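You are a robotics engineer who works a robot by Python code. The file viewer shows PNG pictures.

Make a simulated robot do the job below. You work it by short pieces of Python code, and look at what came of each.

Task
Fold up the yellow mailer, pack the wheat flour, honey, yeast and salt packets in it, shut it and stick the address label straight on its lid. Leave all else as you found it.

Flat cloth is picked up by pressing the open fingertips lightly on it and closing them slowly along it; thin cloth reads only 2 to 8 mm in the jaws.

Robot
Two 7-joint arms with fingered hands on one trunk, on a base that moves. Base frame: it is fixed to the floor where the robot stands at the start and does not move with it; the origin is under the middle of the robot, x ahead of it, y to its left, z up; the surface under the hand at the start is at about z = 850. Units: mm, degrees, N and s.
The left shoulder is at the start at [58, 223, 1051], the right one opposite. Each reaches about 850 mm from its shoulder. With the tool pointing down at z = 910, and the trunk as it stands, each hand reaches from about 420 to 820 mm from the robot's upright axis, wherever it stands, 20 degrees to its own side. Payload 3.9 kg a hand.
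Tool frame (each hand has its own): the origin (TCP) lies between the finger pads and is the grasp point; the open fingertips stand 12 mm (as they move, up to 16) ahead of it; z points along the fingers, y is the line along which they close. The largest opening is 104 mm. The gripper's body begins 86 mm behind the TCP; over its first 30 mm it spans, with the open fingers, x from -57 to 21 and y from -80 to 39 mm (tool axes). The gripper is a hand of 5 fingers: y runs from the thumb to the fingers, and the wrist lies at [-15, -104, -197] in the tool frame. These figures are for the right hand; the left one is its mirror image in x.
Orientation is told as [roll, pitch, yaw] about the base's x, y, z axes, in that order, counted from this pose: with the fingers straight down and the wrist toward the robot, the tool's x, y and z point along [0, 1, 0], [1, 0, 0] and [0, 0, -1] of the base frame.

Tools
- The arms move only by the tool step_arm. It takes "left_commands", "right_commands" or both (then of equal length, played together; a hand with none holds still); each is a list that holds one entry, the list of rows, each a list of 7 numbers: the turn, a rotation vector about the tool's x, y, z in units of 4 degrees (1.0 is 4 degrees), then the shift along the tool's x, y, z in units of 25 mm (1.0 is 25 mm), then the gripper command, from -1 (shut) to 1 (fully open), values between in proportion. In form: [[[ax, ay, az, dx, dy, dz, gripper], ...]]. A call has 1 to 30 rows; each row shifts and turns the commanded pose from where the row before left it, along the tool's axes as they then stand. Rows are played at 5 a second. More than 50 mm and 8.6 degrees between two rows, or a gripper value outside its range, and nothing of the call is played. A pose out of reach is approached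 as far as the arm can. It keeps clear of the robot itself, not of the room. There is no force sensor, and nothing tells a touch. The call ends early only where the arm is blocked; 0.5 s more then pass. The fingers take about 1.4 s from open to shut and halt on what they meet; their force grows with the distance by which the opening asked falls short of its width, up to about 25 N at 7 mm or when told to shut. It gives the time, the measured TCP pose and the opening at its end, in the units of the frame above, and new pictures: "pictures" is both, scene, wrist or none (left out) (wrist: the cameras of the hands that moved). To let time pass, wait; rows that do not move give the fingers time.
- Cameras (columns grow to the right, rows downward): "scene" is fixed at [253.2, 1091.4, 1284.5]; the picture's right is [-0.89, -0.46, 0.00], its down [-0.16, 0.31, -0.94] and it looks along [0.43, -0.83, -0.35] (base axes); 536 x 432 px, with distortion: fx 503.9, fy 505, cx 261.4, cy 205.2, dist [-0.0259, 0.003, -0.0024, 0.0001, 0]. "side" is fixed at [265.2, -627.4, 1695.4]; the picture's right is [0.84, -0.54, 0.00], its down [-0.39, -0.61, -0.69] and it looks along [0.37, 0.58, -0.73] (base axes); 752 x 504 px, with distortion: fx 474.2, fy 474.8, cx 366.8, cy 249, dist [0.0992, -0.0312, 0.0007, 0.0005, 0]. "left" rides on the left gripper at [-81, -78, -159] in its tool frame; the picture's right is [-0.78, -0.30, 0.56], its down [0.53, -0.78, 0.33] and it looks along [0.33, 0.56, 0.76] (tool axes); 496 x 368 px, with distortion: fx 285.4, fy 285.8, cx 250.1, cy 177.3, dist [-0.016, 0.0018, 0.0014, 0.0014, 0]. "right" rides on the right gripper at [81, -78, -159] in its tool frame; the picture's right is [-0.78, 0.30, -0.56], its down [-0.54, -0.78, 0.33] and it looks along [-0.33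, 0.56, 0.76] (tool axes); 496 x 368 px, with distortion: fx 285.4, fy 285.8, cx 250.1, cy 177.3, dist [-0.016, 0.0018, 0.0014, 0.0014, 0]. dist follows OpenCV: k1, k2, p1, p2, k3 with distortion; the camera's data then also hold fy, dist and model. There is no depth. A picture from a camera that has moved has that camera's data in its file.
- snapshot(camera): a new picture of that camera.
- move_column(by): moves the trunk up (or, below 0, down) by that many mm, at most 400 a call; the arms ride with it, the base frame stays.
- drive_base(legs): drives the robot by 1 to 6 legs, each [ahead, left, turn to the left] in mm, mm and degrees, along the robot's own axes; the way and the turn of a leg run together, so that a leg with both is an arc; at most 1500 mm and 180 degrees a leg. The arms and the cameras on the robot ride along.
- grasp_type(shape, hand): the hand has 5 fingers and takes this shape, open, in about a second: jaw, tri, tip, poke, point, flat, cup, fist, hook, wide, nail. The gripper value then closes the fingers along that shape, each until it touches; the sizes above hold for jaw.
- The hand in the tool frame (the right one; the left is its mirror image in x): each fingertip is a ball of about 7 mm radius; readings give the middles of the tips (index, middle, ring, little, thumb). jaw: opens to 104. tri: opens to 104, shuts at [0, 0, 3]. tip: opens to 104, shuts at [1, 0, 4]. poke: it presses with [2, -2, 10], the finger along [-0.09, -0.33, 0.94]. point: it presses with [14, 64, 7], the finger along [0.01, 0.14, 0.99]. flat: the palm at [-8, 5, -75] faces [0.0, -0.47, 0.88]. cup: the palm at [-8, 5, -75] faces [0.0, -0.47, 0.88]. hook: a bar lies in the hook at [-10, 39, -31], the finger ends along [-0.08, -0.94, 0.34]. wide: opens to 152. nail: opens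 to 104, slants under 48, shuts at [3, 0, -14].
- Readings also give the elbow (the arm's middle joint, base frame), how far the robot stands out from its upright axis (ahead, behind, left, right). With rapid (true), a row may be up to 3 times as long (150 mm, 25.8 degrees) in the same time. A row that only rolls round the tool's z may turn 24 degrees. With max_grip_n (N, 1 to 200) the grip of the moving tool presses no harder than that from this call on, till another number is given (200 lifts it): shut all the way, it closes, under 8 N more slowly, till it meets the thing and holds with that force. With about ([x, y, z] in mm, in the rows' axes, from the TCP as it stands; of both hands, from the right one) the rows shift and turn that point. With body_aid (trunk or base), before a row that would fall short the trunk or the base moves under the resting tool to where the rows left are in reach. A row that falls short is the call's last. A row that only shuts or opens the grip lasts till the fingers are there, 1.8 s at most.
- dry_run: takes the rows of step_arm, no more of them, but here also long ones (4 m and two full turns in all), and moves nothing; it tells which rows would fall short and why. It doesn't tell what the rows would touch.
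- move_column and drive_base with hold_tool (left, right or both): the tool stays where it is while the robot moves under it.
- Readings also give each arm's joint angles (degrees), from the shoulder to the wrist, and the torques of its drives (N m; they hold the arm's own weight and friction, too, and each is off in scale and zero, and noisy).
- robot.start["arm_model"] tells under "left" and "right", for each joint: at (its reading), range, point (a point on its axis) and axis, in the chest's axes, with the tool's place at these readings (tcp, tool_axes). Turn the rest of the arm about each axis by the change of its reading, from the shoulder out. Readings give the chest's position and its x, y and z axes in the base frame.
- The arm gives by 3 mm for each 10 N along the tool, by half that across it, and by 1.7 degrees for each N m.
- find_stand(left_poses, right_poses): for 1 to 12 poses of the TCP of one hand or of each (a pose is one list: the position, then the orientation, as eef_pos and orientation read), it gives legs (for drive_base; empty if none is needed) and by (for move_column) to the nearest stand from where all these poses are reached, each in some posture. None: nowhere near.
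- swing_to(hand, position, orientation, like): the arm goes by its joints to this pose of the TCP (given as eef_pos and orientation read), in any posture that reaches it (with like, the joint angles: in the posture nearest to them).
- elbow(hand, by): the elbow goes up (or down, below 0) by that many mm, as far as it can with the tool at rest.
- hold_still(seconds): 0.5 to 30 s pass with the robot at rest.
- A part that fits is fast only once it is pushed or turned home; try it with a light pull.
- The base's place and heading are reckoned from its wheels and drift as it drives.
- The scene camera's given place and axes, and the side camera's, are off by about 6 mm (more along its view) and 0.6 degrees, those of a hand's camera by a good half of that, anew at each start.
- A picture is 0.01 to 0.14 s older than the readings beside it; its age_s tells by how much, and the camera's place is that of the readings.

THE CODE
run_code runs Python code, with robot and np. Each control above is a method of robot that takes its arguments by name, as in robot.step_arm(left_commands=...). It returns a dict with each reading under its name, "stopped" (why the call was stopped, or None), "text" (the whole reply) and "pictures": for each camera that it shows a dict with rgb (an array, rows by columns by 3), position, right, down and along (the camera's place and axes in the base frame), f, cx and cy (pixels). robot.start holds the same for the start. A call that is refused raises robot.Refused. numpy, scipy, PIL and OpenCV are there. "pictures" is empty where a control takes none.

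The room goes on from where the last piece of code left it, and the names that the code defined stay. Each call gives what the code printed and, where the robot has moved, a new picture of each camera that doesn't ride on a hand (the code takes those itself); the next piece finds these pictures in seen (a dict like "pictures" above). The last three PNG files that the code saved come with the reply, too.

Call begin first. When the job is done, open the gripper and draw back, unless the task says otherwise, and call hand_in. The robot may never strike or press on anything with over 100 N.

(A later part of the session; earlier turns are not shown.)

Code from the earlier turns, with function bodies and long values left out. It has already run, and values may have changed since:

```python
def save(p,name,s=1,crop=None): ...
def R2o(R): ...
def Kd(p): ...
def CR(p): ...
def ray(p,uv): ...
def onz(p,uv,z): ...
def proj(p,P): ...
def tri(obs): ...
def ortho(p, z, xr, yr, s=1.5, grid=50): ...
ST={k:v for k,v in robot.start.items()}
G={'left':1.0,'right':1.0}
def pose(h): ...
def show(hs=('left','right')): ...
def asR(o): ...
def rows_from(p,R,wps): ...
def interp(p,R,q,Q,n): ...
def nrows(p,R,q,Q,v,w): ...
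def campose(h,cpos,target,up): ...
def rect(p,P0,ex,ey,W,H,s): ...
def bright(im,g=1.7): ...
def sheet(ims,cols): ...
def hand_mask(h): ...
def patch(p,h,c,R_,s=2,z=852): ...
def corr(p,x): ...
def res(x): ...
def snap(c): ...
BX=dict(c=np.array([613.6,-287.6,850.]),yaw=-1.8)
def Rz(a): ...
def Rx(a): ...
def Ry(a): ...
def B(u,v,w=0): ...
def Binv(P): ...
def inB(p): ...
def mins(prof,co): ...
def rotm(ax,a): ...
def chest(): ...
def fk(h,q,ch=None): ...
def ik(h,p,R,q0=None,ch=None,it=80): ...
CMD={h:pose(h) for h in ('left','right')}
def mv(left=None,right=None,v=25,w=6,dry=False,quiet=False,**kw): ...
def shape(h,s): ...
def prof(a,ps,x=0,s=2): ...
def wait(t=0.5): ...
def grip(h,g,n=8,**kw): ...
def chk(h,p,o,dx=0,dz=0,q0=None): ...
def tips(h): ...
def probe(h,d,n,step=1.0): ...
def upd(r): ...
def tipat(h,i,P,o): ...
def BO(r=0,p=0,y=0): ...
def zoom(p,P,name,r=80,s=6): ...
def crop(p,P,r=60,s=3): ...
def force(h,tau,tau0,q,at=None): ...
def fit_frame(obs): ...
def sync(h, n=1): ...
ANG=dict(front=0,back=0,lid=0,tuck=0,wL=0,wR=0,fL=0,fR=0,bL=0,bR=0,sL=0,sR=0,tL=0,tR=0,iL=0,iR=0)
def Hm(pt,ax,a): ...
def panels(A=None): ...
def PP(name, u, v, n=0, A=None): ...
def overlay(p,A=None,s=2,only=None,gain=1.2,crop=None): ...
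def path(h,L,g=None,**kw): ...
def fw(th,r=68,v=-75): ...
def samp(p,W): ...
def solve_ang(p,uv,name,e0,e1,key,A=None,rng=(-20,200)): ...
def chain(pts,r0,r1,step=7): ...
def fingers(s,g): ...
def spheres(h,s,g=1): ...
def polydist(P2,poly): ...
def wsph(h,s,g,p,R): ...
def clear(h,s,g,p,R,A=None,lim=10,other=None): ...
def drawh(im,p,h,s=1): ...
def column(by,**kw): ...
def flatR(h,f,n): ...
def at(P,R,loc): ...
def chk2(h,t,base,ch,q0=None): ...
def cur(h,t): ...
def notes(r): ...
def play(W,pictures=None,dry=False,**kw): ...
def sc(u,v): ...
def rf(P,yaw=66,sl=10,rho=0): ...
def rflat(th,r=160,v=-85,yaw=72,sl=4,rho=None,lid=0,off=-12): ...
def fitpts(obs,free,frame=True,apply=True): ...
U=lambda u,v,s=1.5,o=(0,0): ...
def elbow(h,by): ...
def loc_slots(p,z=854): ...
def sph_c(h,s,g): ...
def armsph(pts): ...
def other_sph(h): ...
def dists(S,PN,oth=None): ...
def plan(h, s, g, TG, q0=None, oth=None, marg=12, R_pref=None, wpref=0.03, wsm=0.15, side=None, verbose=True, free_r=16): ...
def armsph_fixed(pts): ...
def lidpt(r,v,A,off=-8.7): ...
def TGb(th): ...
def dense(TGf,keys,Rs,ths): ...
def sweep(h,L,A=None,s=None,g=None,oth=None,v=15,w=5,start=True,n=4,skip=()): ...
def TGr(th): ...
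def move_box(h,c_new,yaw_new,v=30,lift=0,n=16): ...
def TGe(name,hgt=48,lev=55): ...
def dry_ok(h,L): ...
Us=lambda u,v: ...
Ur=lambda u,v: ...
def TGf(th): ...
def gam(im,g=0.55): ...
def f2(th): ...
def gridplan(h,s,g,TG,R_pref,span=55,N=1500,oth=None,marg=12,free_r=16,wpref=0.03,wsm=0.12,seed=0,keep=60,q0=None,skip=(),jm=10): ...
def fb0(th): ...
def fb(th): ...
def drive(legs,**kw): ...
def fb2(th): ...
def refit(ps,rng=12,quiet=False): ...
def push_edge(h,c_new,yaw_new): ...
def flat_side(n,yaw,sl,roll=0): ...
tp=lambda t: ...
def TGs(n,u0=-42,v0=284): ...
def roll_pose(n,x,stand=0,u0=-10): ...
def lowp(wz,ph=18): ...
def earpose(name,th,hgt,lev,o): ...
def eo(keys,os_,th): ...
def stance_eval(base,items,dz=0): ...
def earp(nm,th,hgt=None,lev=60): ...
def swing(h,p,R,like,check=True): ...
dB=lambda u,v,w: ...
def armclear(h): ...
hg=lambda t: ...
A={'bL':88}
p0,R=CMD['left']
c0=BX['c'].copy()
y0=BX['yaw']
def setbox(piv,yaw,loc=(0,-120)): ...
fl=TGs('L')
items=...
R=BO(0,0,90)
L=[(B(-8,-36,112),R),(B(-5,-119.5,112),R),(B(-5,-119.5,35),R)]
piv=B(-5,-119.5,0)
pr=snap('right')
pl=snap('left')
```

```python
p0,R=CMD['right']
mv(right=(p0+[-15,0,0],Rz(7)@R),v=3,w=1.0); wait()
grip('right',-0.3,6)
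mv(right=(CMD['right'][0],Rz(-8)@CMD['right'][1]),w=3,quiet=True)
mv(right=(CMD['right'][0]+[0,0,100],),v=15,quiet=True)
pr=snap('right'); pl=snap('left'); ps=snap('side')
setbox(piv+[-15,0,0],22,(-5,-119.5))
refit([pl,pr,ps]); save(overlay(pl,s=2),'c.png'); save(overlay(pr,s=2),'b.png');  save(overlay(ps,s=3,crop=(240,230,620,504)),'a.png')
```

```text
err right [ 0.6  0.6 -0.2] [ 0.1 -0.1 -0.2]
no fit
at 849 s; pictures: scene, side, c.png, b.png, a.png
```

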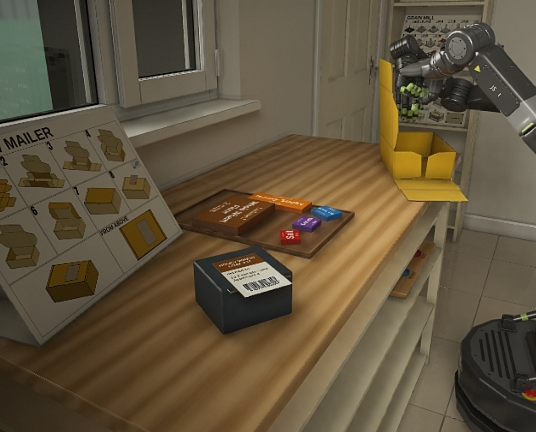

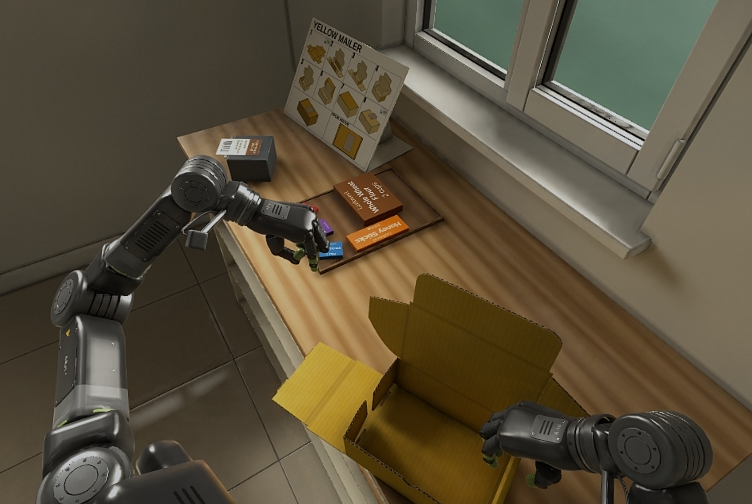

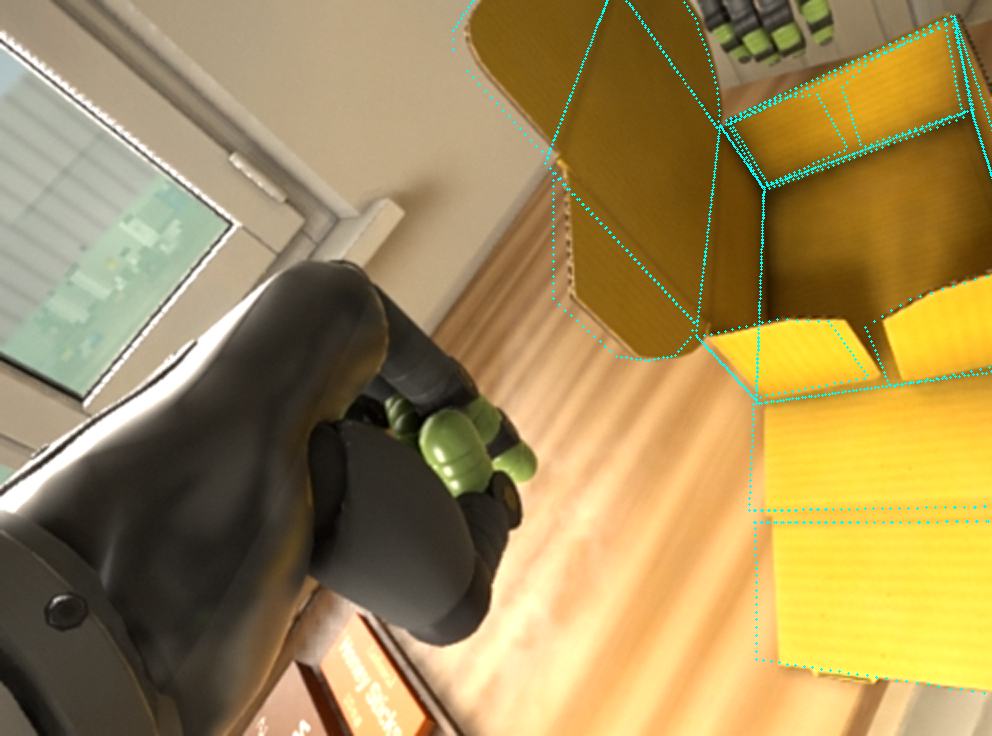

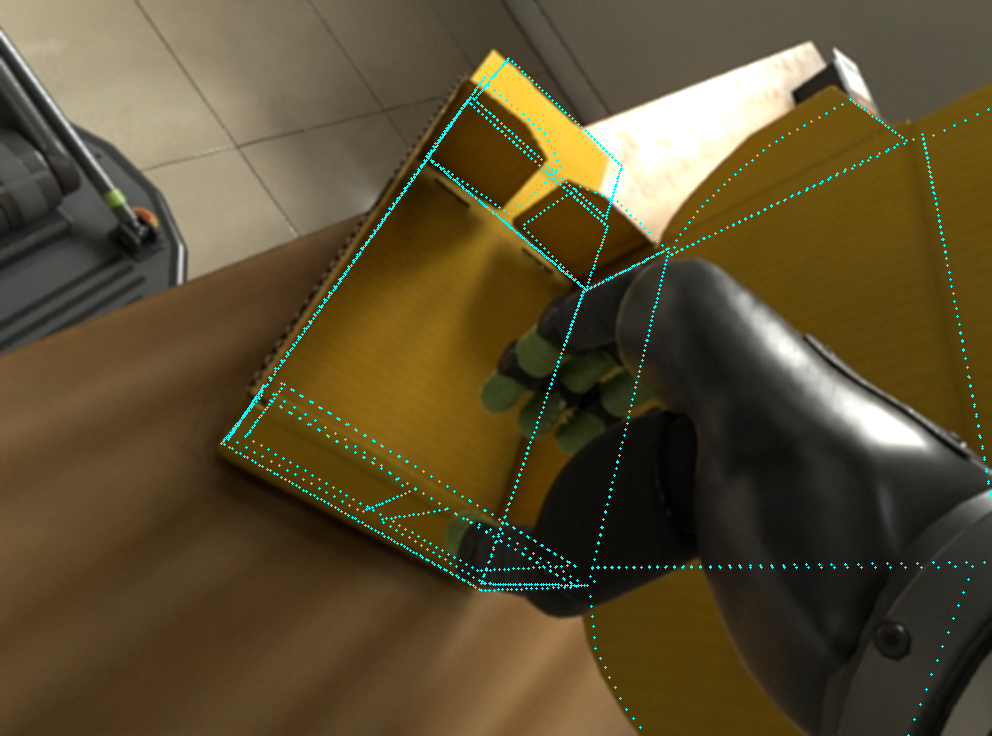

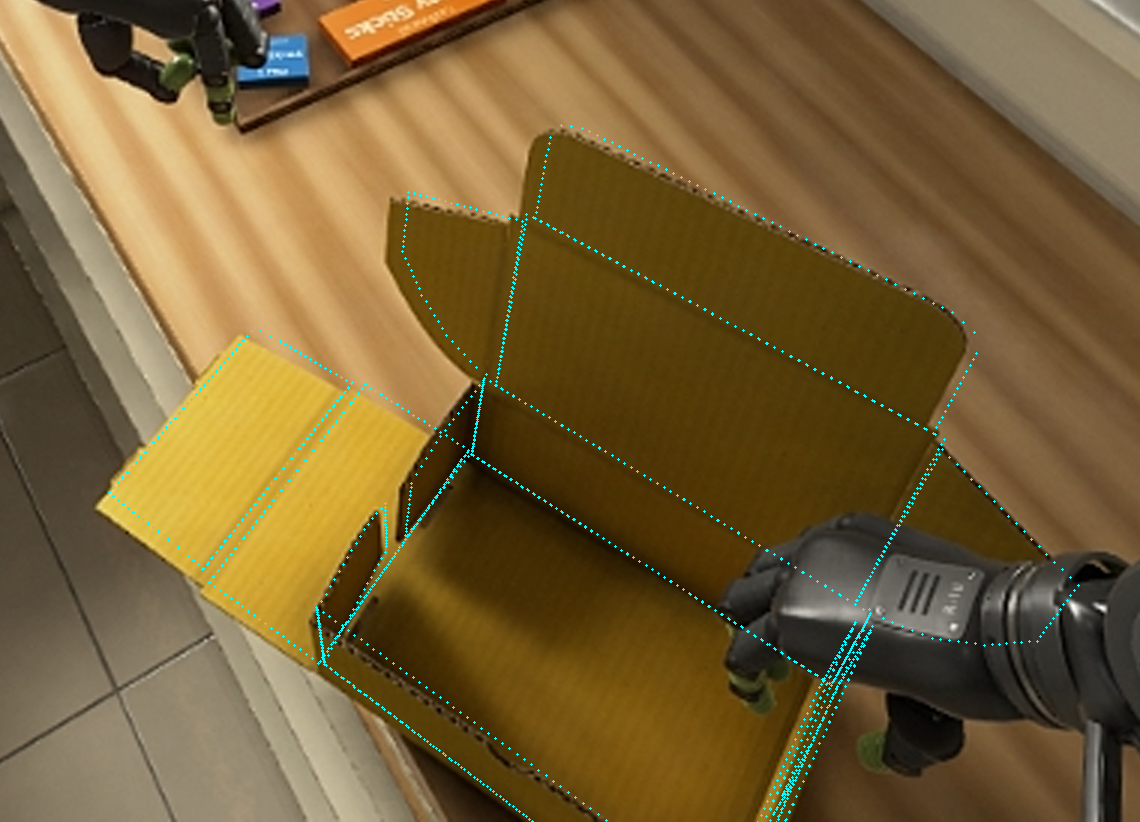

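```python
setbox(piv+[-17,0,0],23,(-5,-119.5))
mv(right=(CMD['right'][0]+[0,0,20],None,0.85),quiet=True)
drive([[-89,-19,0],[0,0,5.6]])
for h in CMD: CMD[h]=pose(h)
shape('left','flat')
mv(left=(B(-20,300,190),BO(0,-10,-60)),right=(B(-12,-36,125),BO(0,0,88)),v=20,w=5)
pr=snap('right'); pl=snap('left'); ps=snap('side')
save(overlay(pl,s=2),'c.png'); save(overlay(pr,s=2),'b.png'); show()
```

```text
left cmd err [-0.4 -2.5  0.9]
right cmd err [-2.8 -1.7 -1.1]
base [-28.3, -539.2, 15.0]
  err left [0.1 0.7 0.1] [ 0.2 -0.1 -0.1]
  err right [-1.7  0.2 -0.2] [-0.   0.1  0.2]
left [390.3, -154.1, 1041.6] [0.2, -10.0, -37.1] w 0.0 J [95.8, 62.4, -46.6, 99.7, 104.7, -82.4, -11.3] elb [61.4, 10.9, 1031.4]
right [527.2, -460.7, 976.3] [0.1, 0.0, 111.2] w 95.9 J [98.7, 23.5, -56.7, 70.3, 104.9, -94.8, -44.9] elb [415.8, -768.8, 1031.3]
t 854.6 stopped None
at 855 s; pictures: scene, side, c.png, b.png
```

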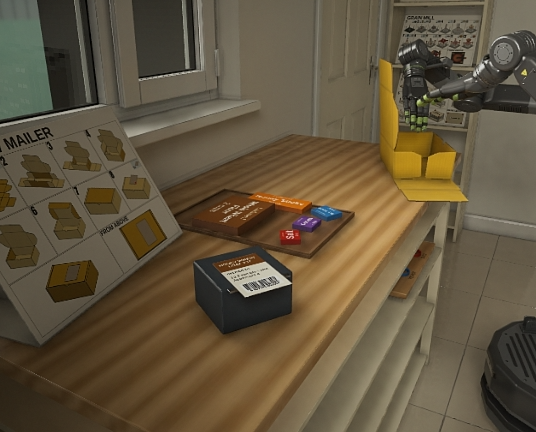

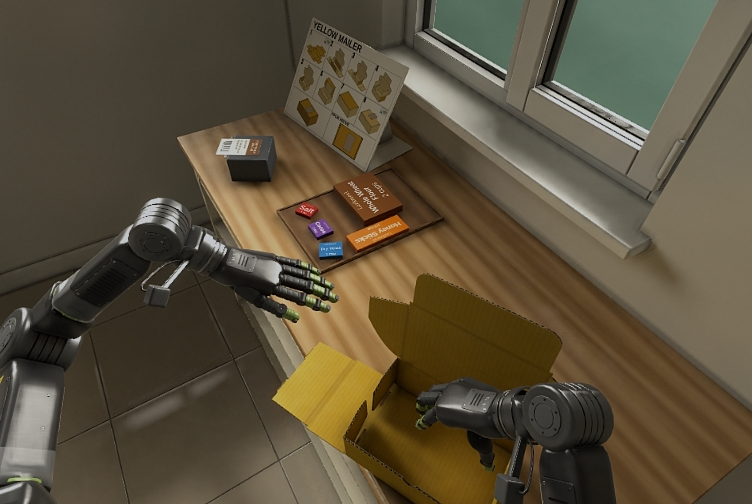

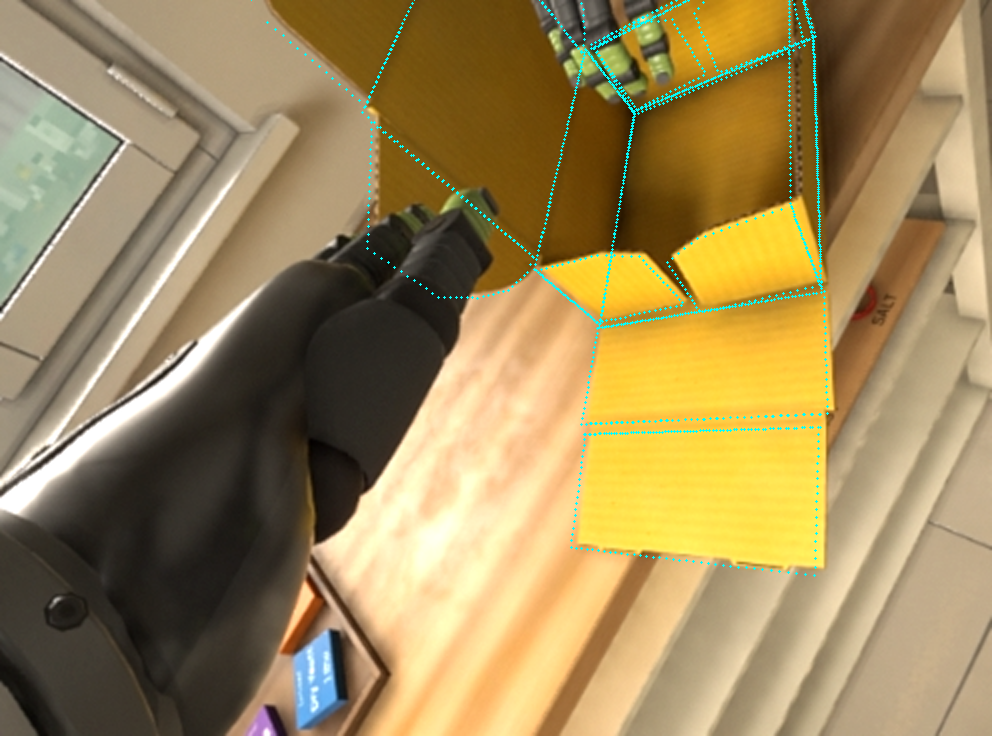

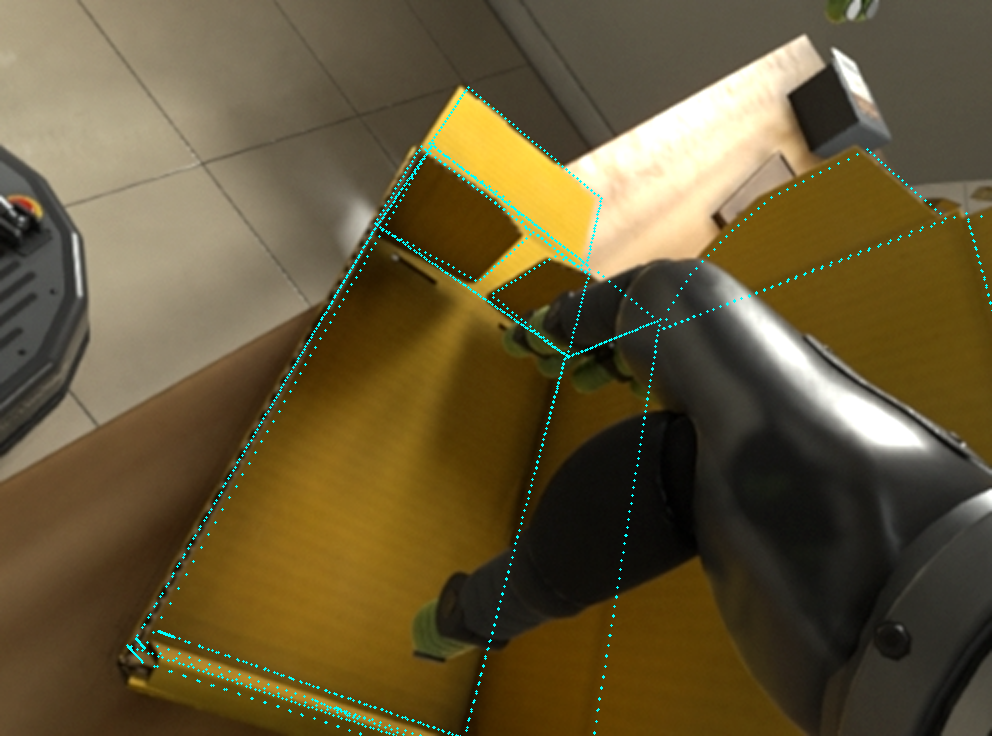

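```python
obs=[(pl,U(824,567,2),'iL',(-73,293)),(pl,U(578,544,2),'iL',(73,293)),(pl,U(833,410,2),'sL',(-80.5,205)),(pr,U(461,86,2),'iL',(-73,293)),(pr,U(602,199,2),'iL',(73,293)),(pr,U(414,268,2),'base',(-41.5,115.7,1.5)),(pr,U(128,686,2),'sR',(-80.5,-205,-1.5)),(pl,U(802,197,2),'front',(-161.5,120))]
fitpts(obs,['front'])
hold=(B(-8,-36,2.5),BO(0,0,88))
mv(right=(B(-8,-36,25),hold[1]),v=15,quiet=True); mv(right=hold,v=4)
fl=TGs('L'); t0=tp(fl(-3))
a1=(t0[0]+dB(-25,60,-12),t0[1]); a0=(a1[0]+[-10,0,130],t0[1])
print(B(-42,284,0),t0[0],a1[0]); sweep('left',[a0,a1,(t0[0]+[0,0,-8],t0[1])],n=5)
for t in (a0,a1,t0): print(cur('left',t))
for x in (-3,10,30,60,90,120,150,180,200):
    t=fl(x); print(x,cur('left',tp(t)),sorted((round(float(d.min())),k) for k,d in dists(wsph('left','flat',1,*tp(t))[0],panels(t['A']),other_sph('right')).items())[:3])
```

```text
frame [ 525.9 -427.   851.5] 23.6 {'front': np.float64(85.9)} res [0.3 0.8 2.1 0.3 2.6 2.  0.8 1.5]
  err right [-0.2  0.2  9. ] [ 1.2 -0.1  0. ]
[ 373.93447871 -183.42511971  851.5       ] [ 312.25518874 -132.24349062  763.44715882] [265.36264676 -87.23138662 751.44715882]
sweep left [(13.1, 'iL', 'middle', 2), (30.7, 'obst3', 'little', 2), (66.0, 'tL', 'middle', 2), (68.4, 'wL', 'middle', 0), (73.5, 'sL', 'middle', 2)]
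l [255. -87. 881.] e0/0 m34 q[ 39.  52.  -6.  98. 117. -81. -55.] elb[-114.  -34.  860.] wr[139.  67. 993.]
l [265. -87. 751.] e0/0 m36 q[ 30.  44.  -8.  89. 111. -79. -72.] elb[-117.  -69.  814.] wr[149.  67. 863.]
l [ 312. -132.  763.] e0/0 m42 q[ 35.  40. -16.  93. 106. -73. -65.] elb[-84. -72. 808.] wr[195.  22. 875.]
-3 l [ 312. -132.  763.] e0/0 m42 q[ 35.  40. -16.  93. 106. -73. -65.] elb[-84. -72. 808.] wr[195.  22. 875.] [(-3, 'iL'), (31, 'obst3'), (63, 'tL')]
10 l [ 317. -138.  809.] e0/0 m41 q[ 41.  42. -17.  95. 108. -74. -60.] elb[-72. -57. 826.] wr[205.  20. 921.] [(0, 'iL'), (36, 'obst3'), (56, 'tL')]
30 l [ 347. -155.  871.] e0/0 m39 q[ 55.  40. -25.  93. 109. -76. -53.] elb[-25. -39. 861.] wr[247.   7. 987.] [(0, 'iL'), (52, 'tL'), (60, 'sL')]
60 l [ 398. -192.  925.] e0/0 m37 q[ 74.  34. -39.  85. 109. -78. -47.] elb[ 50. -36. 919.] wr[ 318.  -32. 1060.] [(0, 'iL'), (49, 'tL'), (57, 'sL')]
90 l [ 426. -253.  950.] e0/0 m38 q[ 87.  27. -52.  83. 106. -77. -38.] elb[101. -50. 972.] wr[ 363. -111. 1111.] [(0, 'iL'), (44, 'wL'), (49, 'tL')]
120 l [ 433. -271.  956.] e0/0 m35 q[ 99.  22. -65.  79. 105. -80. -33.] elb[ 129.  -65. 1029.] wr[ 389. -164. 1147.] [(0, 'iL'), (43, 'lid'), (43, 'wL')]
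150 l [ 438. -283.  952.] e0/0 m31 q[107.  16. -75.  73. 105. -84. -30.] elb[ 155.  -94. 1072.] wr[ 417. -215. 1164.] [(0, 'iL'), (33, 'tL'), (40, 'bL')]
180 l [ 439. -284.  954.] e0/0 m23 q[116.   5. -86.  63. 106. -92. -30.] elb[ 183. -145. 1116.] wr[ 450. -274. 1178.] [(0, 'iL'), (21, 'tL'), (27, 'bL')]
200 l [ 440. -284.  961.] e0/0 m15 q[ 120.   -4.  -93.   53.  106. -100.  -33.] elb[ 202. -195. 1134.] wr[ 476. -317. 1179.] [(0, 'iL'), (15, 'tL'), (20, 'bL')]
at 858 s; pictures: scene, side
```

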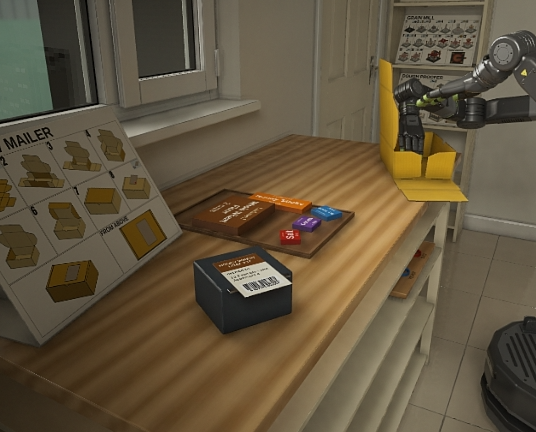

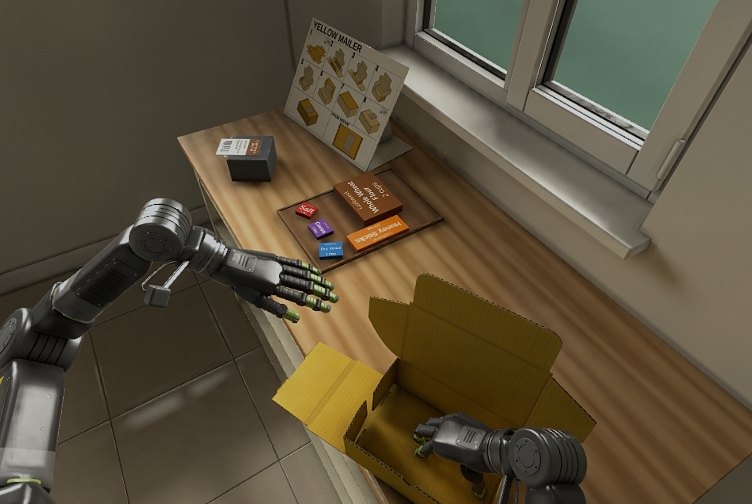

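```python
mv(left=(a0[0]+[20,0,60],a0[1]),v=20,quiet=True); mv(left=a1,v=20,quiet=True); mv(left=(t0[0]+[0,0,-4],t0[1]),v=10)
path('left',[tp(fl(x)) for x in list(np.arange(-3,10,1.5))+list(np.arange(10,41,2.5))]); wait()
A=fl(40)['A']; show()
pl=snap('left'); ps=snap('side'); pc=snap('scene')
save(overlay(pl,A,s=2),'c.png'); save(overlay(ps,A,s=3,crop=(200,230,620,504)),'a.png'); save(overlay(pc,A,s=4,crop=(330,40,536,260)),'b.png')
```

```text
DRY: left hand would fall short: row 10 (row 10: joint 3, 5 at its end (1 is at the shoulder); short by 10.0 mm and 0.0 degrees; another posture of the arm reaches the last pose; with body_aid the robot looks for a place from which the rows are in reach)
left fingertips at the last pose, as now bent (base frame): [[302.0, -147.0, 824.0], [326.0, -140.0, 825.0], [336.0, -118.0, 823.0], [336.0, -84.0, 822.0], [250.0, -131.0, 821.0]]
Traceback (most recent call last):
  File "code120", line 1, in <module>
    mv(left=(a0[0]+[20,0,60],a0[1]),v=20,quiet=True); mv(left=a1,v=20,quiet=True); mv(left=(t0[0]+[0,0,-4],t0[1]),v=10)
                                                      ~~^^^^^^^^^^^^^^^^^^^^^^^^^
  File "code14", line 28, in mv
    r=play(W,dry=dry,**kw)
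  File "code39", line 17, in play
    if not FORCE[0]: raise RuntimeError('not in reach')
                     ^^^^^^^^^^^^^^^^^^^^^^^^^^^^^^^^^^
RuntimeError: not in reach
at 861 s; pictures: scene, side
```

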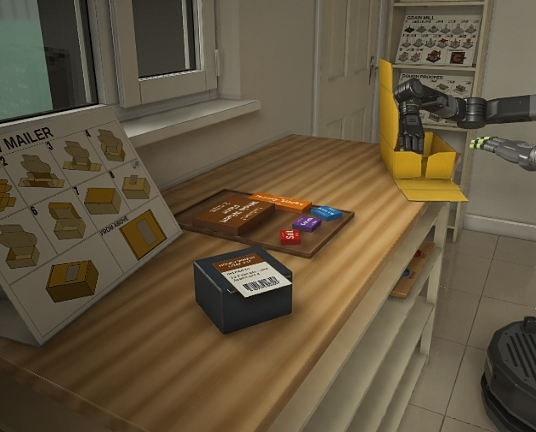

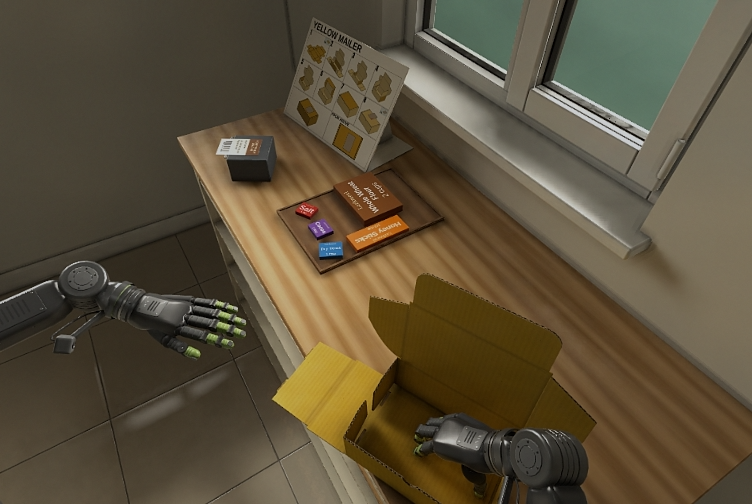

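```python
show(); print(cur('left',a1))
elbow('left',-80); show()
print(dry_ok('left',[a1]) if False else '')
mv(left=a1,v=20,dry=True)
```

```text
left [273.2, -89.1, 942.7] [0.3, -32.2, -48.6] w 0.0 J [65.9, 101.5, -56.7, 105.9, 163.3, -58.2, -80.6] elb [-140.2, -1.3, 1069.1]
right [532.5, -464.3, 862.8] [-0.6, -1.4, 111.6] w 92.4 J [86.4, 27.0, -59.0, 75.0, 100.8, -85.3, -51.7] elb [407.9, -789.8, 966.5]
t 860.6 stopped None
l [265. -87. 751.] e0/0 m36 q[ 30.  45.  -9.  89. 111. -79. -72.] elb[-118.  -69.  814.] wr[149.  67. 863.]
left elbow [-135.2, 2.3, 990.1] [147.9, 101.5, -125.6, 105.7, 144.1, -65.3, -64.3]
left [273.2, -88.8, 942.4] [0.0, -32.0, -48.4] w 0.0 J [147.9, 101.5, -125.6, 105.7, 144.1, -65.3, -64.3] elb [-135.2, 2.3, 990.1]
right [531.7, -464.1, 864.1] [-0.5, -1.4, 111.6] w 96.6 J [86.5, 27.1, -60.3, 74.6, 101.5, -84.5, -52.2] elb [409.7, -787.2, 970.8]
t 863.3 stopped None

left hand would fall short: row 10 (row 10: joint 3, 5 at its end (1 is at the shoulder); short by 10.0 mm and 0.0 degrees; another posture of the arm reaches the last pose; with body_aid the robot looks for a place from which the rows are in reach)
left fingertips at the last pose, as now bent (base frame): [[302.0, -147.0, 824.0], [326.0, -140.0, 825.0], [336.0, -118.0, 823.0], [336.0, -84.0, 822.0], [250.0, -131.0, 821.0]]
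at 863 s; pictures: scene, side
```

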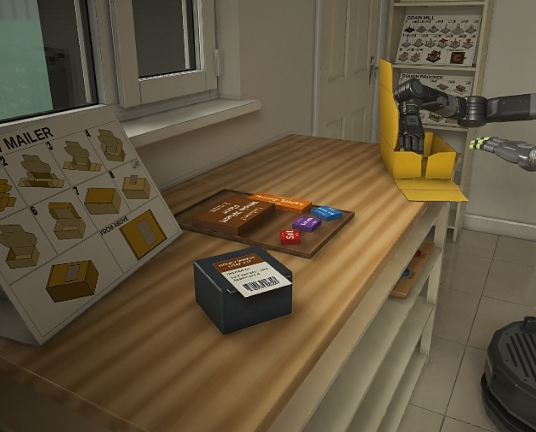

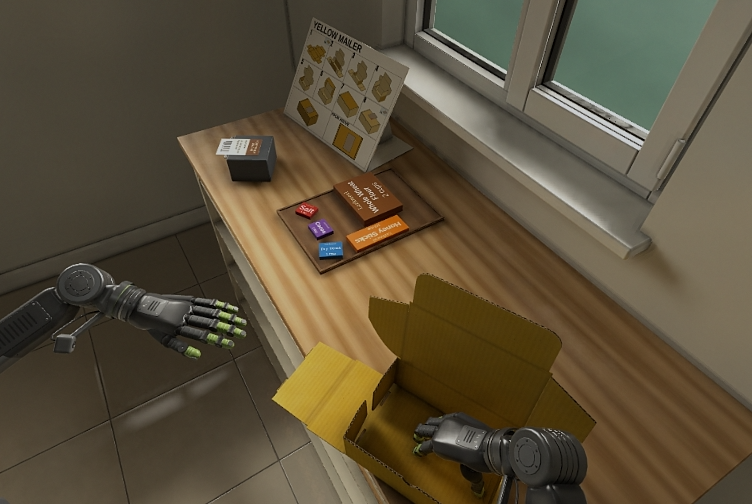

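```python
swing('left',a0[0]+[0,0,0],a0[1],[39,52,-6,98,117,-81,-55]); show()
mv(left=a1,v=20,quiet=True); mv(left=(t0[0]+[0,0,-4],t0[1]),v=10); show()
```

```text
swing [  2.  55.  35. 106. 120. -83. -55.] [(106, 'iL'), (119, 'front'), (120, 'fL')] [  89. -254.  946.] [ 384.   67. 1124.]
None 
left [255.1, -88.3, 881.1] [-0.3, -32.2, -48.2] w 0.0 J [-6.9, 61.4, 36.7, 107.1, 127.3, -76.1, -59.2] elb [-129.3, -30.6, 888.4]
right [531.6, -463.6, 864.2] [-0.5, -1.0, 111.6] w 89.8 J [87.0, 27.1, -60.1, 75.0, 101.3, -84.8, -51.7] elb [410.4, -791.6, 968.6]
t 869.5 stopped None
  err left [0.6 3.1 1.5] [ 0.3 -0.1  0. ]
left [312.9, -129.1, 760.9] [0.3, -31.8, -48.6] w 0.0 J [4.2, 52.9, 10.8, 102.8, 115.8, -65.8, -68.9] elb [-94.1, -52.9, 835.9]
right [532.5, -460.7, 862.3] [-0.4, -1.1, 111.7] w 89.7 J [87.1, 27.0, -60.1, 75.0, 101.3, -84.8, -51.6] elb [408.7, -789.8, 970.8]
t 873.2 stopped None
at 873 s; pictures: scene, side
```

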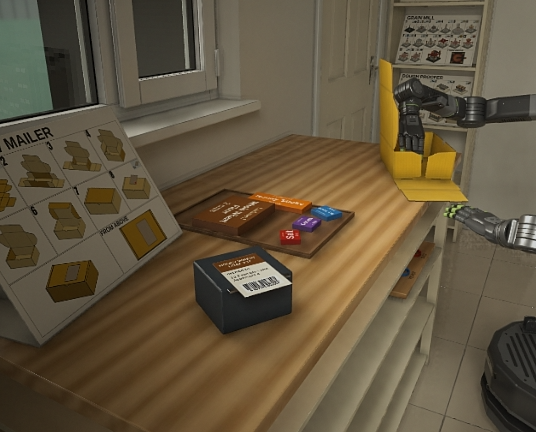

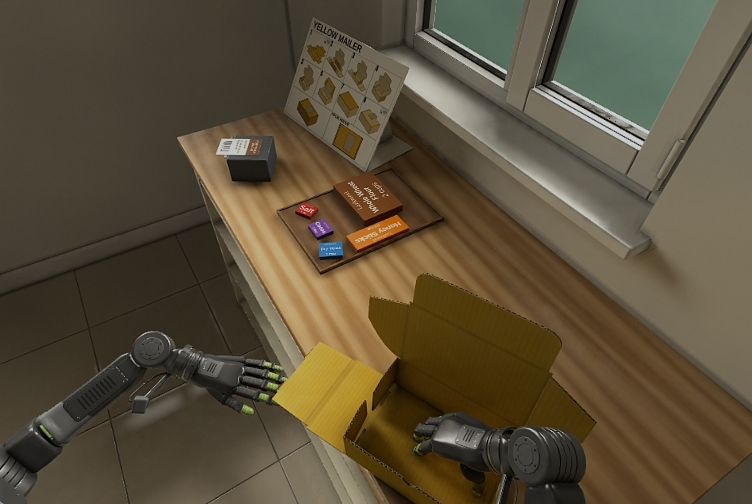

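```python
path('left',[tp(fl(x)) for x in list(np.arange(-3,10,1.5))+list(np.arange(10,41,2.5))]); wait()
A=fl(40)['A']; show()
pl=snap('left'); ps=snap('side'); pc=snap('scene')
save(overlay(pl,A,s=2),'c.png'); save(overlay(ps,A,s=3,crop=(200,230,620,504)),'a.png'); save(overlay(pc,A,s=4,crop=(330,40,536,260)),'b.png')
```

```text
left [363.4, -165.6, 891.8] [0.1, -28.9, -55.4] w 96.0 J [37.2, 59.2, -7.0, 104.1, 116.0, -71.8, -48.8] elb [-7.1, -12.7, 888.8]
right [532.5, -460.5, 862.4] [-0.4, -1.2, 111.8] w 89.1 J [87.1, 27.0, -60.1, 75.0, 101.5, -84.9, -51.7] elb [408.7, -789.8, 970.8]
t 880.6 stopped None
at 881 s; pictures: scene, side, c.png, a.png, b.png
```

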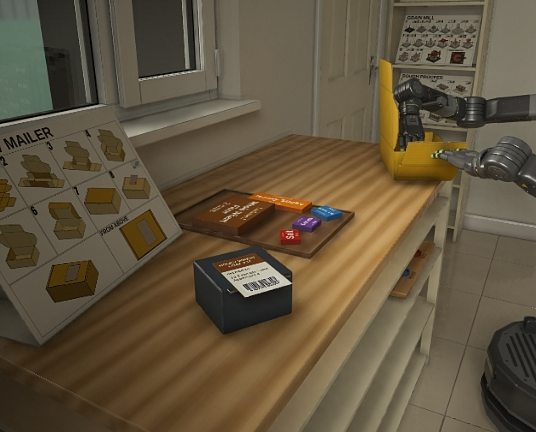

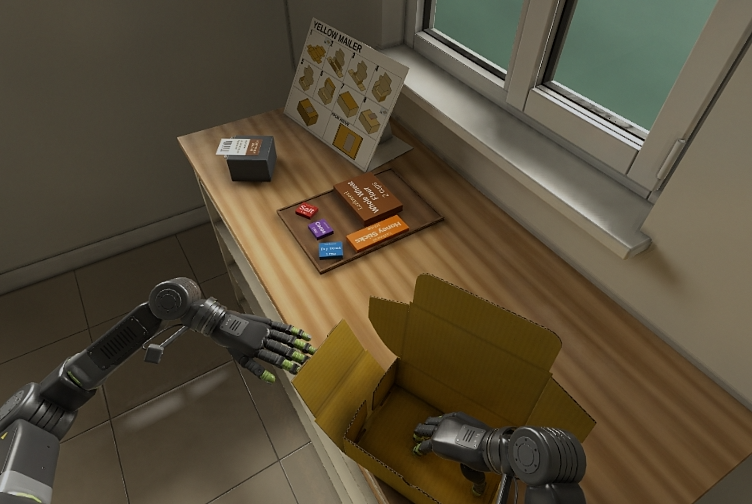

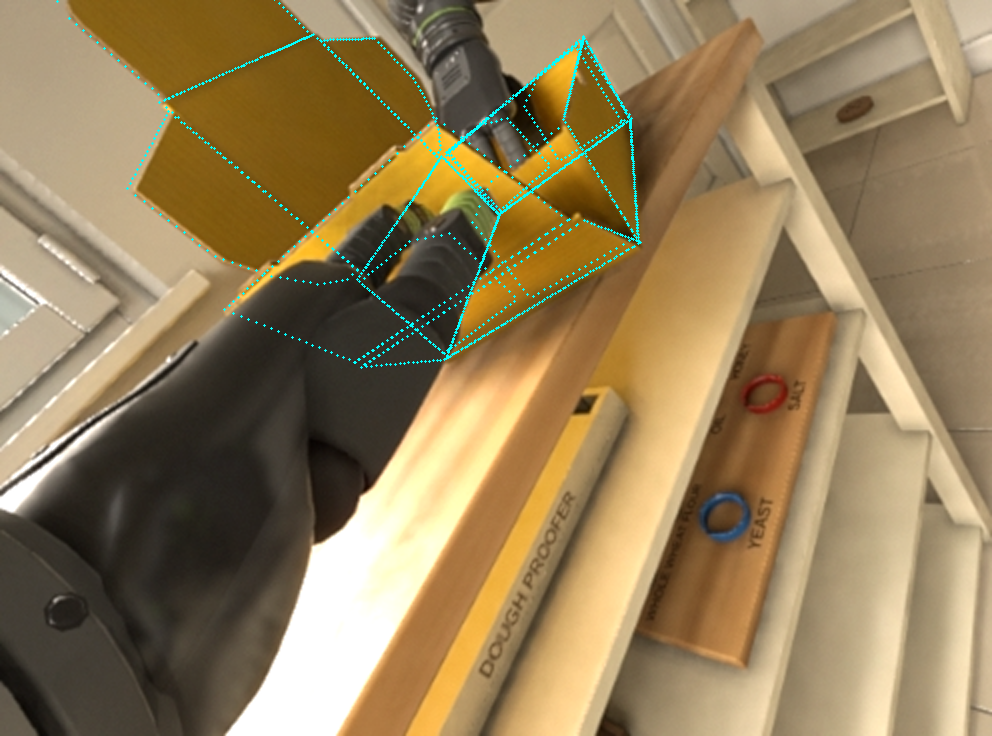

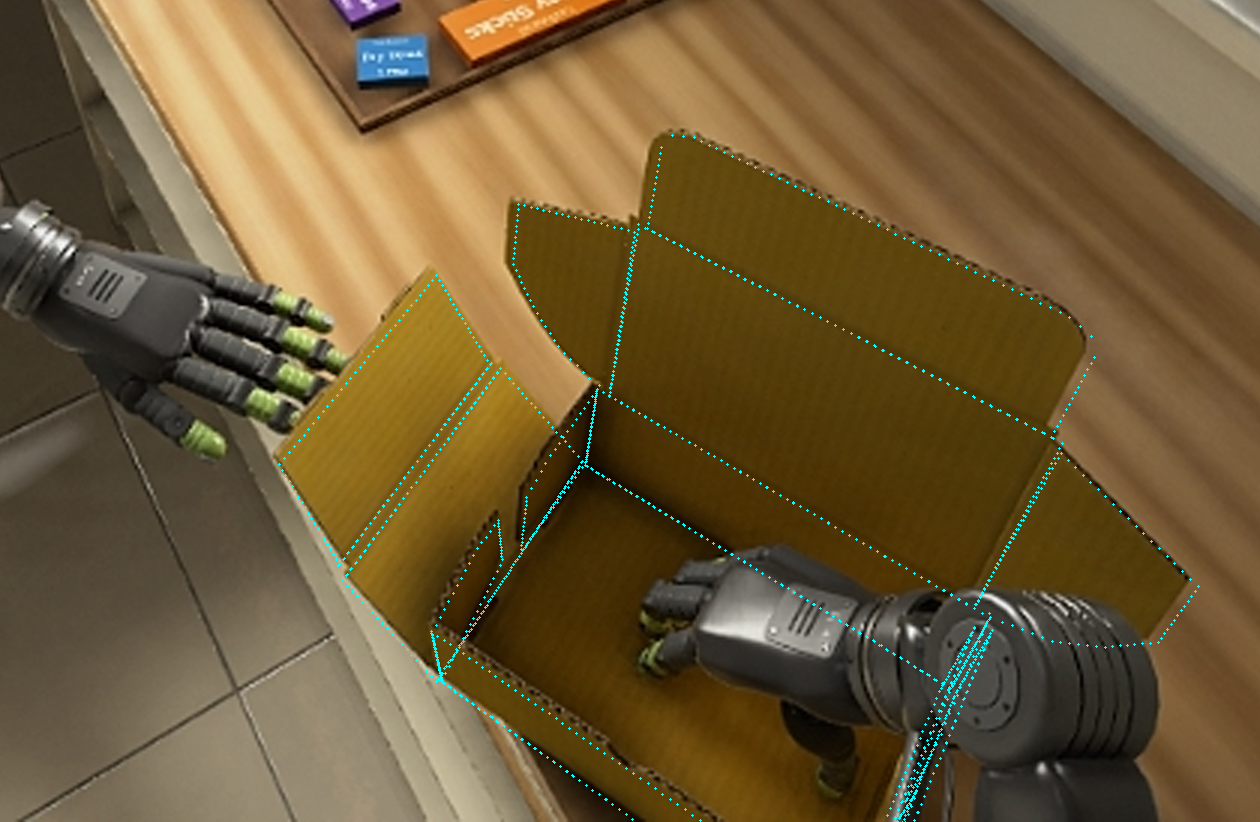

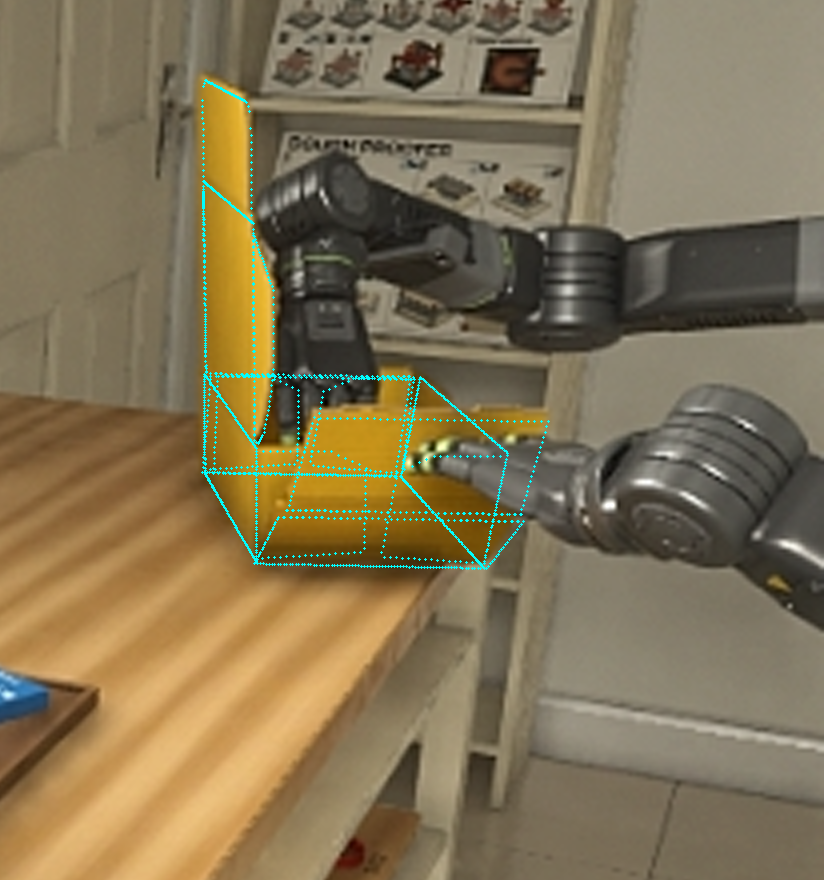

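```python
path('left',[tp(fl(x)) for x in list(np.arange(43,90,3))+list(np.arange(90,151,5))]); wait()
A=fl(150)['A']; show()
pl=snap('left'); ps=snap('side'); pr=snap('right')
save(overlay(pl,A,s=2),'c.png'); save(overlay(ps,A,s=3,crop=(200,230,620,504)),'a.png'); save(overlay(pr,A,s=2),'b.png')
```

```text
left [437.5, -283.1, 952.7] [0.5, 9.8, -60.3] w 96.0 J [89.9, 31.4, -47.5, 92.0, 89.2, -100.6, -18.0] elb [209.2, -79.4, 989.5]
right [532.7, -461.0, 862.4] [-0.4, -1.2, 111.8] w 88.6 J [87.0, 27.1, -60.1, 75.2, 101.4, -84.8, -51.7] elb [409.7, -791.2, 966.7]
t 889.6 stopped None
at 890 s; pictures: scene, side, c.png, a.png, b.png
```

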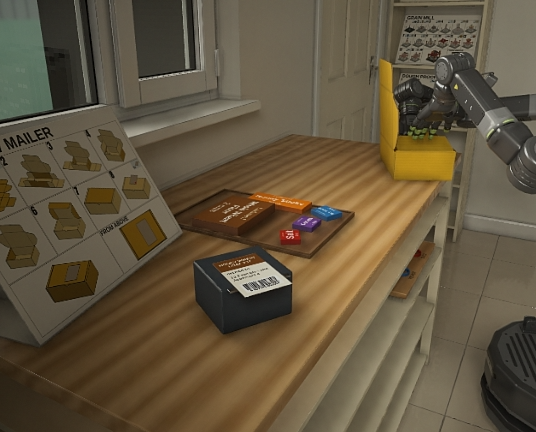

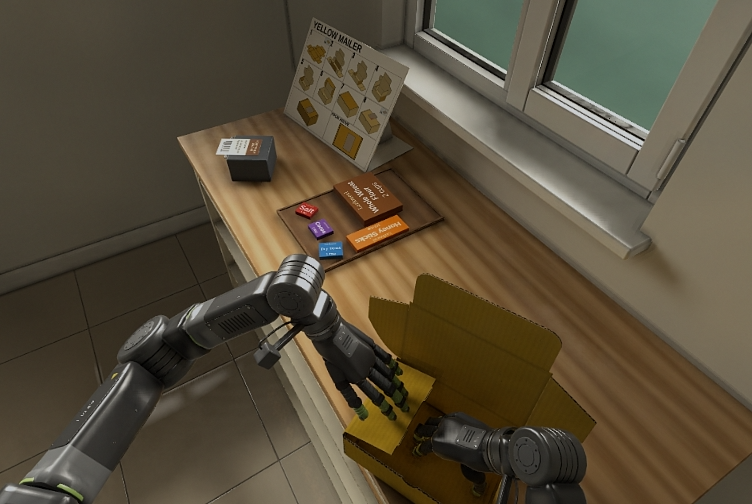

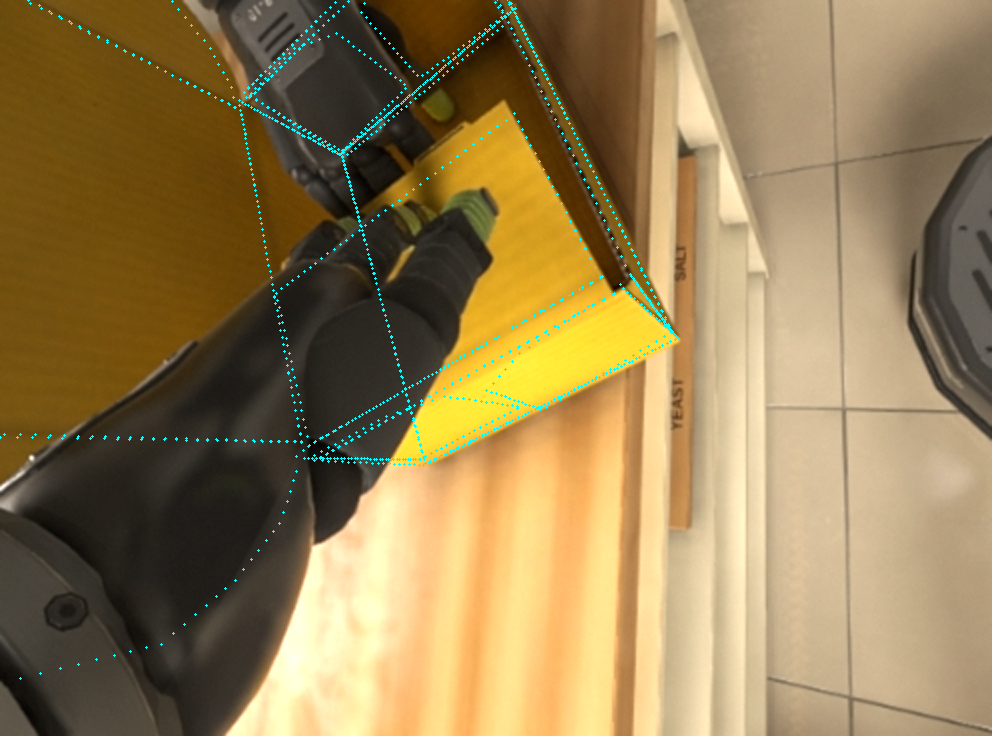

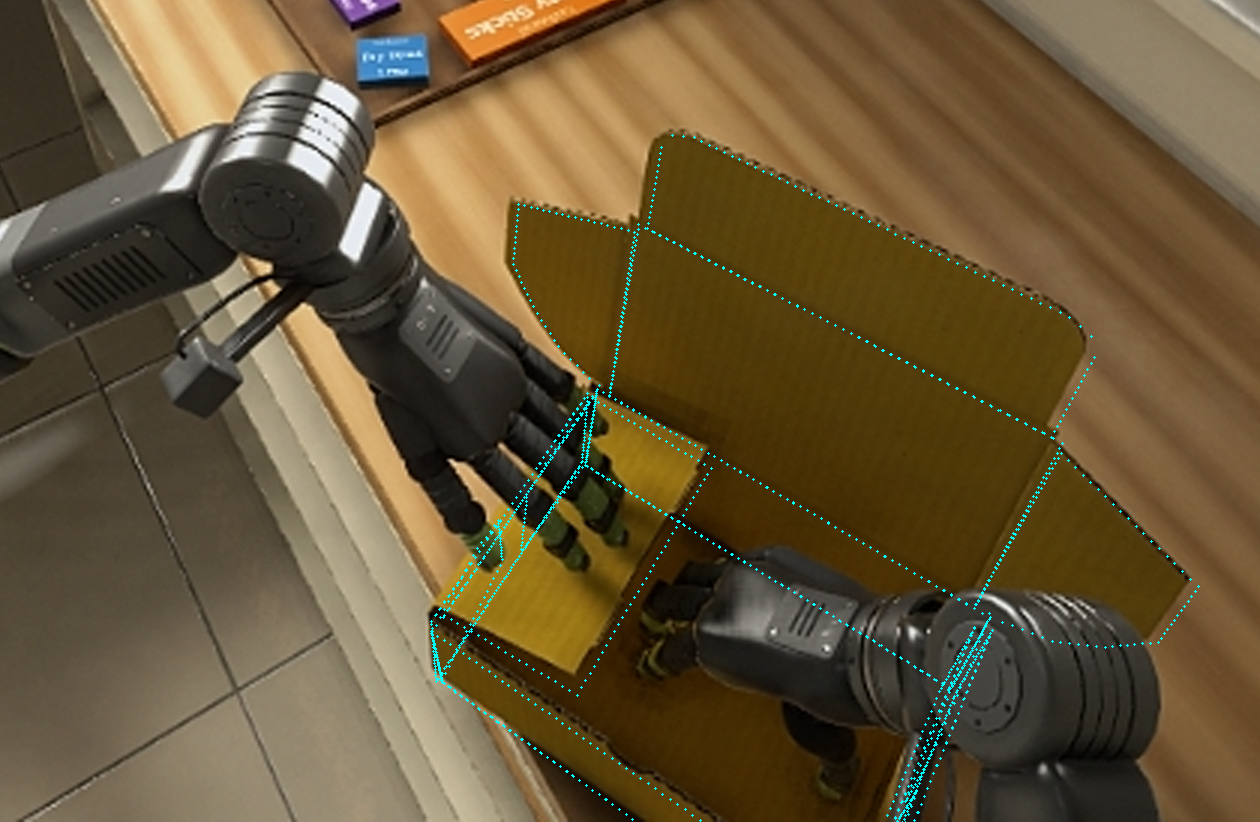

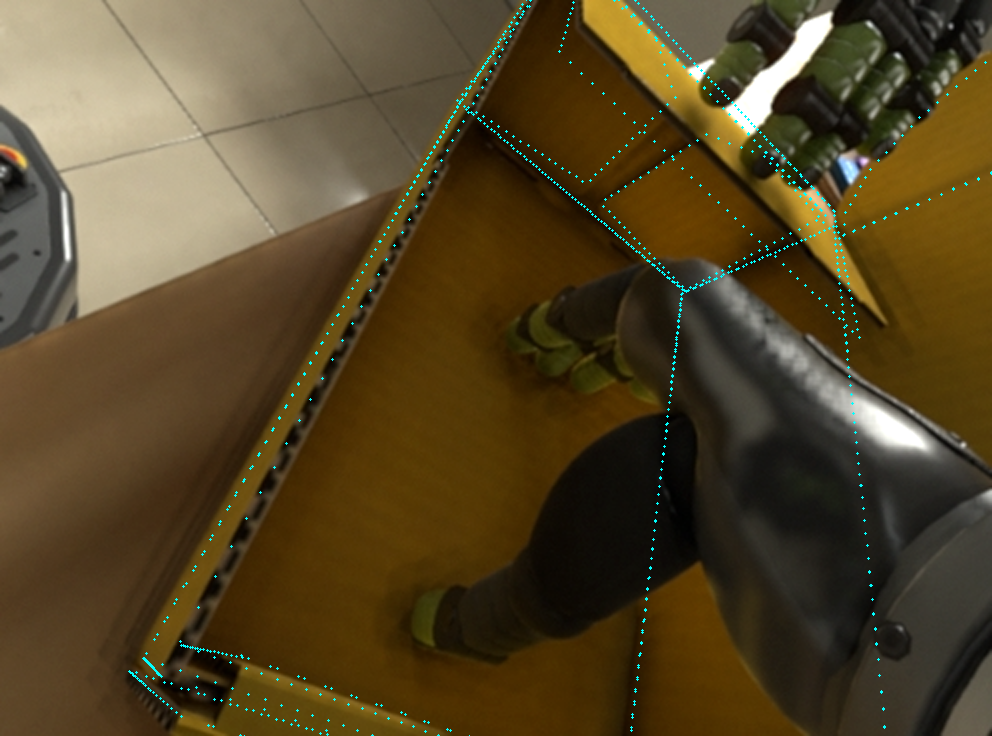

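```python
for tot in (86,100,110,120,136): print(tot,[c for c in clear('right','jaw',0.85,*pose('right'),{'sL':90,'tL':tot/2,'iL':tot/2},25) if c[1] in('iL',)])
for x in (160,180,200):
    t=fl(x); print(x,clear('left','flat',1,*tp(t),t['A'],8,other=('right','jaw',0.85,*pose('right'))))
for x in range(0,121,15):
    p_,R_,g_,A_,pi_,w_=roll_pose('L',x,0)
    print(x,cur('left',(p_,R_)),[c for c in clear('left','jaw',g_,p_,R_,A_,8,other=('right','jaw',G['right'],*pose('right'))) if c[1] not in ('iL','sL','tL','fL')])
```

```text
86 []
100 [(19.3, 'iL', 'middle'), (21.8, 'iL', 'index'), (24.2, 'iL', 'ring')]
110 [(15.5, 'iL', 'middle'), (18.8, 'iL', 'index'), (20.8, 'iL', 'ring'), (23.8, 'iL', 'little')]
120 [(17.9, 'iL', 'middle'), (20.7, 'iL', 'index'), (22.6, 'iL', 'ring'), (24.2, 'iL', 'little')]
136 []
160 [(-0.0, 'iL', 'middle'), (5.9, 'iL', 'ring'), (6.6, 'iL', 'index')]
180 [(-0.0, 'iL', 'middle'), (4.2, 'iL', 'ring'), (6.3, 'iL', 'index')]
200 [(-0.0, 'iL', 'middle'), (2.6, 'iL', 'ring'), (5.8, 'iL', 'index')]
0 l [ 463. -307.  940.] e0/0 m33 q[ 62.  10. -24.  76. 110. -75. -60.] elb[ 119. -139.  841.] wr[388. -99. 974.] []
15 l [ 471. -326.  940.] e0/0 m36 q[ 71.  13. -36.  77. 106. -73. -52.] elb[ 135. -116.  886.] wr[ 403. -131. 1027.] []
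30 l [ 478. -343.  935.] e0/0 m36 q[ 82.  13. -49.  75. 103. -73. -44.] elb[ 156. -108.  940.] wr[ 421. -175. 1070.] []
45 l [ 478. -342.  926.] e0/0 m35 q[ 88.  12. -56.  73. 103. -74. -42.] elb[ 164. -108.  968.] wr[ 430. -194. 1086.] []
60 l [ 477. -340.  917.] e0/0 m34 q[ 92.  11. -62.  71. 102. -76. -40.] elb[ 172. -111.  993.] wr[ 438. -212. 1097.] []
75 l [ 476. -336.  911.] e0/0 m33 q[ 96.  10. -68.  69. 102. -78. -38.] elb[ 179. -118. 1013.] wr[ 445. -230. 1105.] []
90 l [ 474. -332.  905.] e0/0 m32 q[ 99.   9. -71.  68. 102. -79. -38.] elb[ 183. -122. 1025.] wr[ 450. -240. 1107.] []
105 l [ 471. -327.  900.] e0/0 m32 q[ 99.   9. -73.  68. 101. -80. -38.] elb[ 183. -123. 1029.] wr[ 451. -243. 1106.] []
120 l [ 469. -322.  897.] e0/0 m34 q[ 97.  11. -71.  70. 101. -79. -38.] elb[ 176. -114. 1018.] wr[ 445. -229. 1099.] [(6.6, 'bL', 'ring'), (7.0, 'bL', 'middle')]
at 890 s; pictures: none, as the robot has not moved
```

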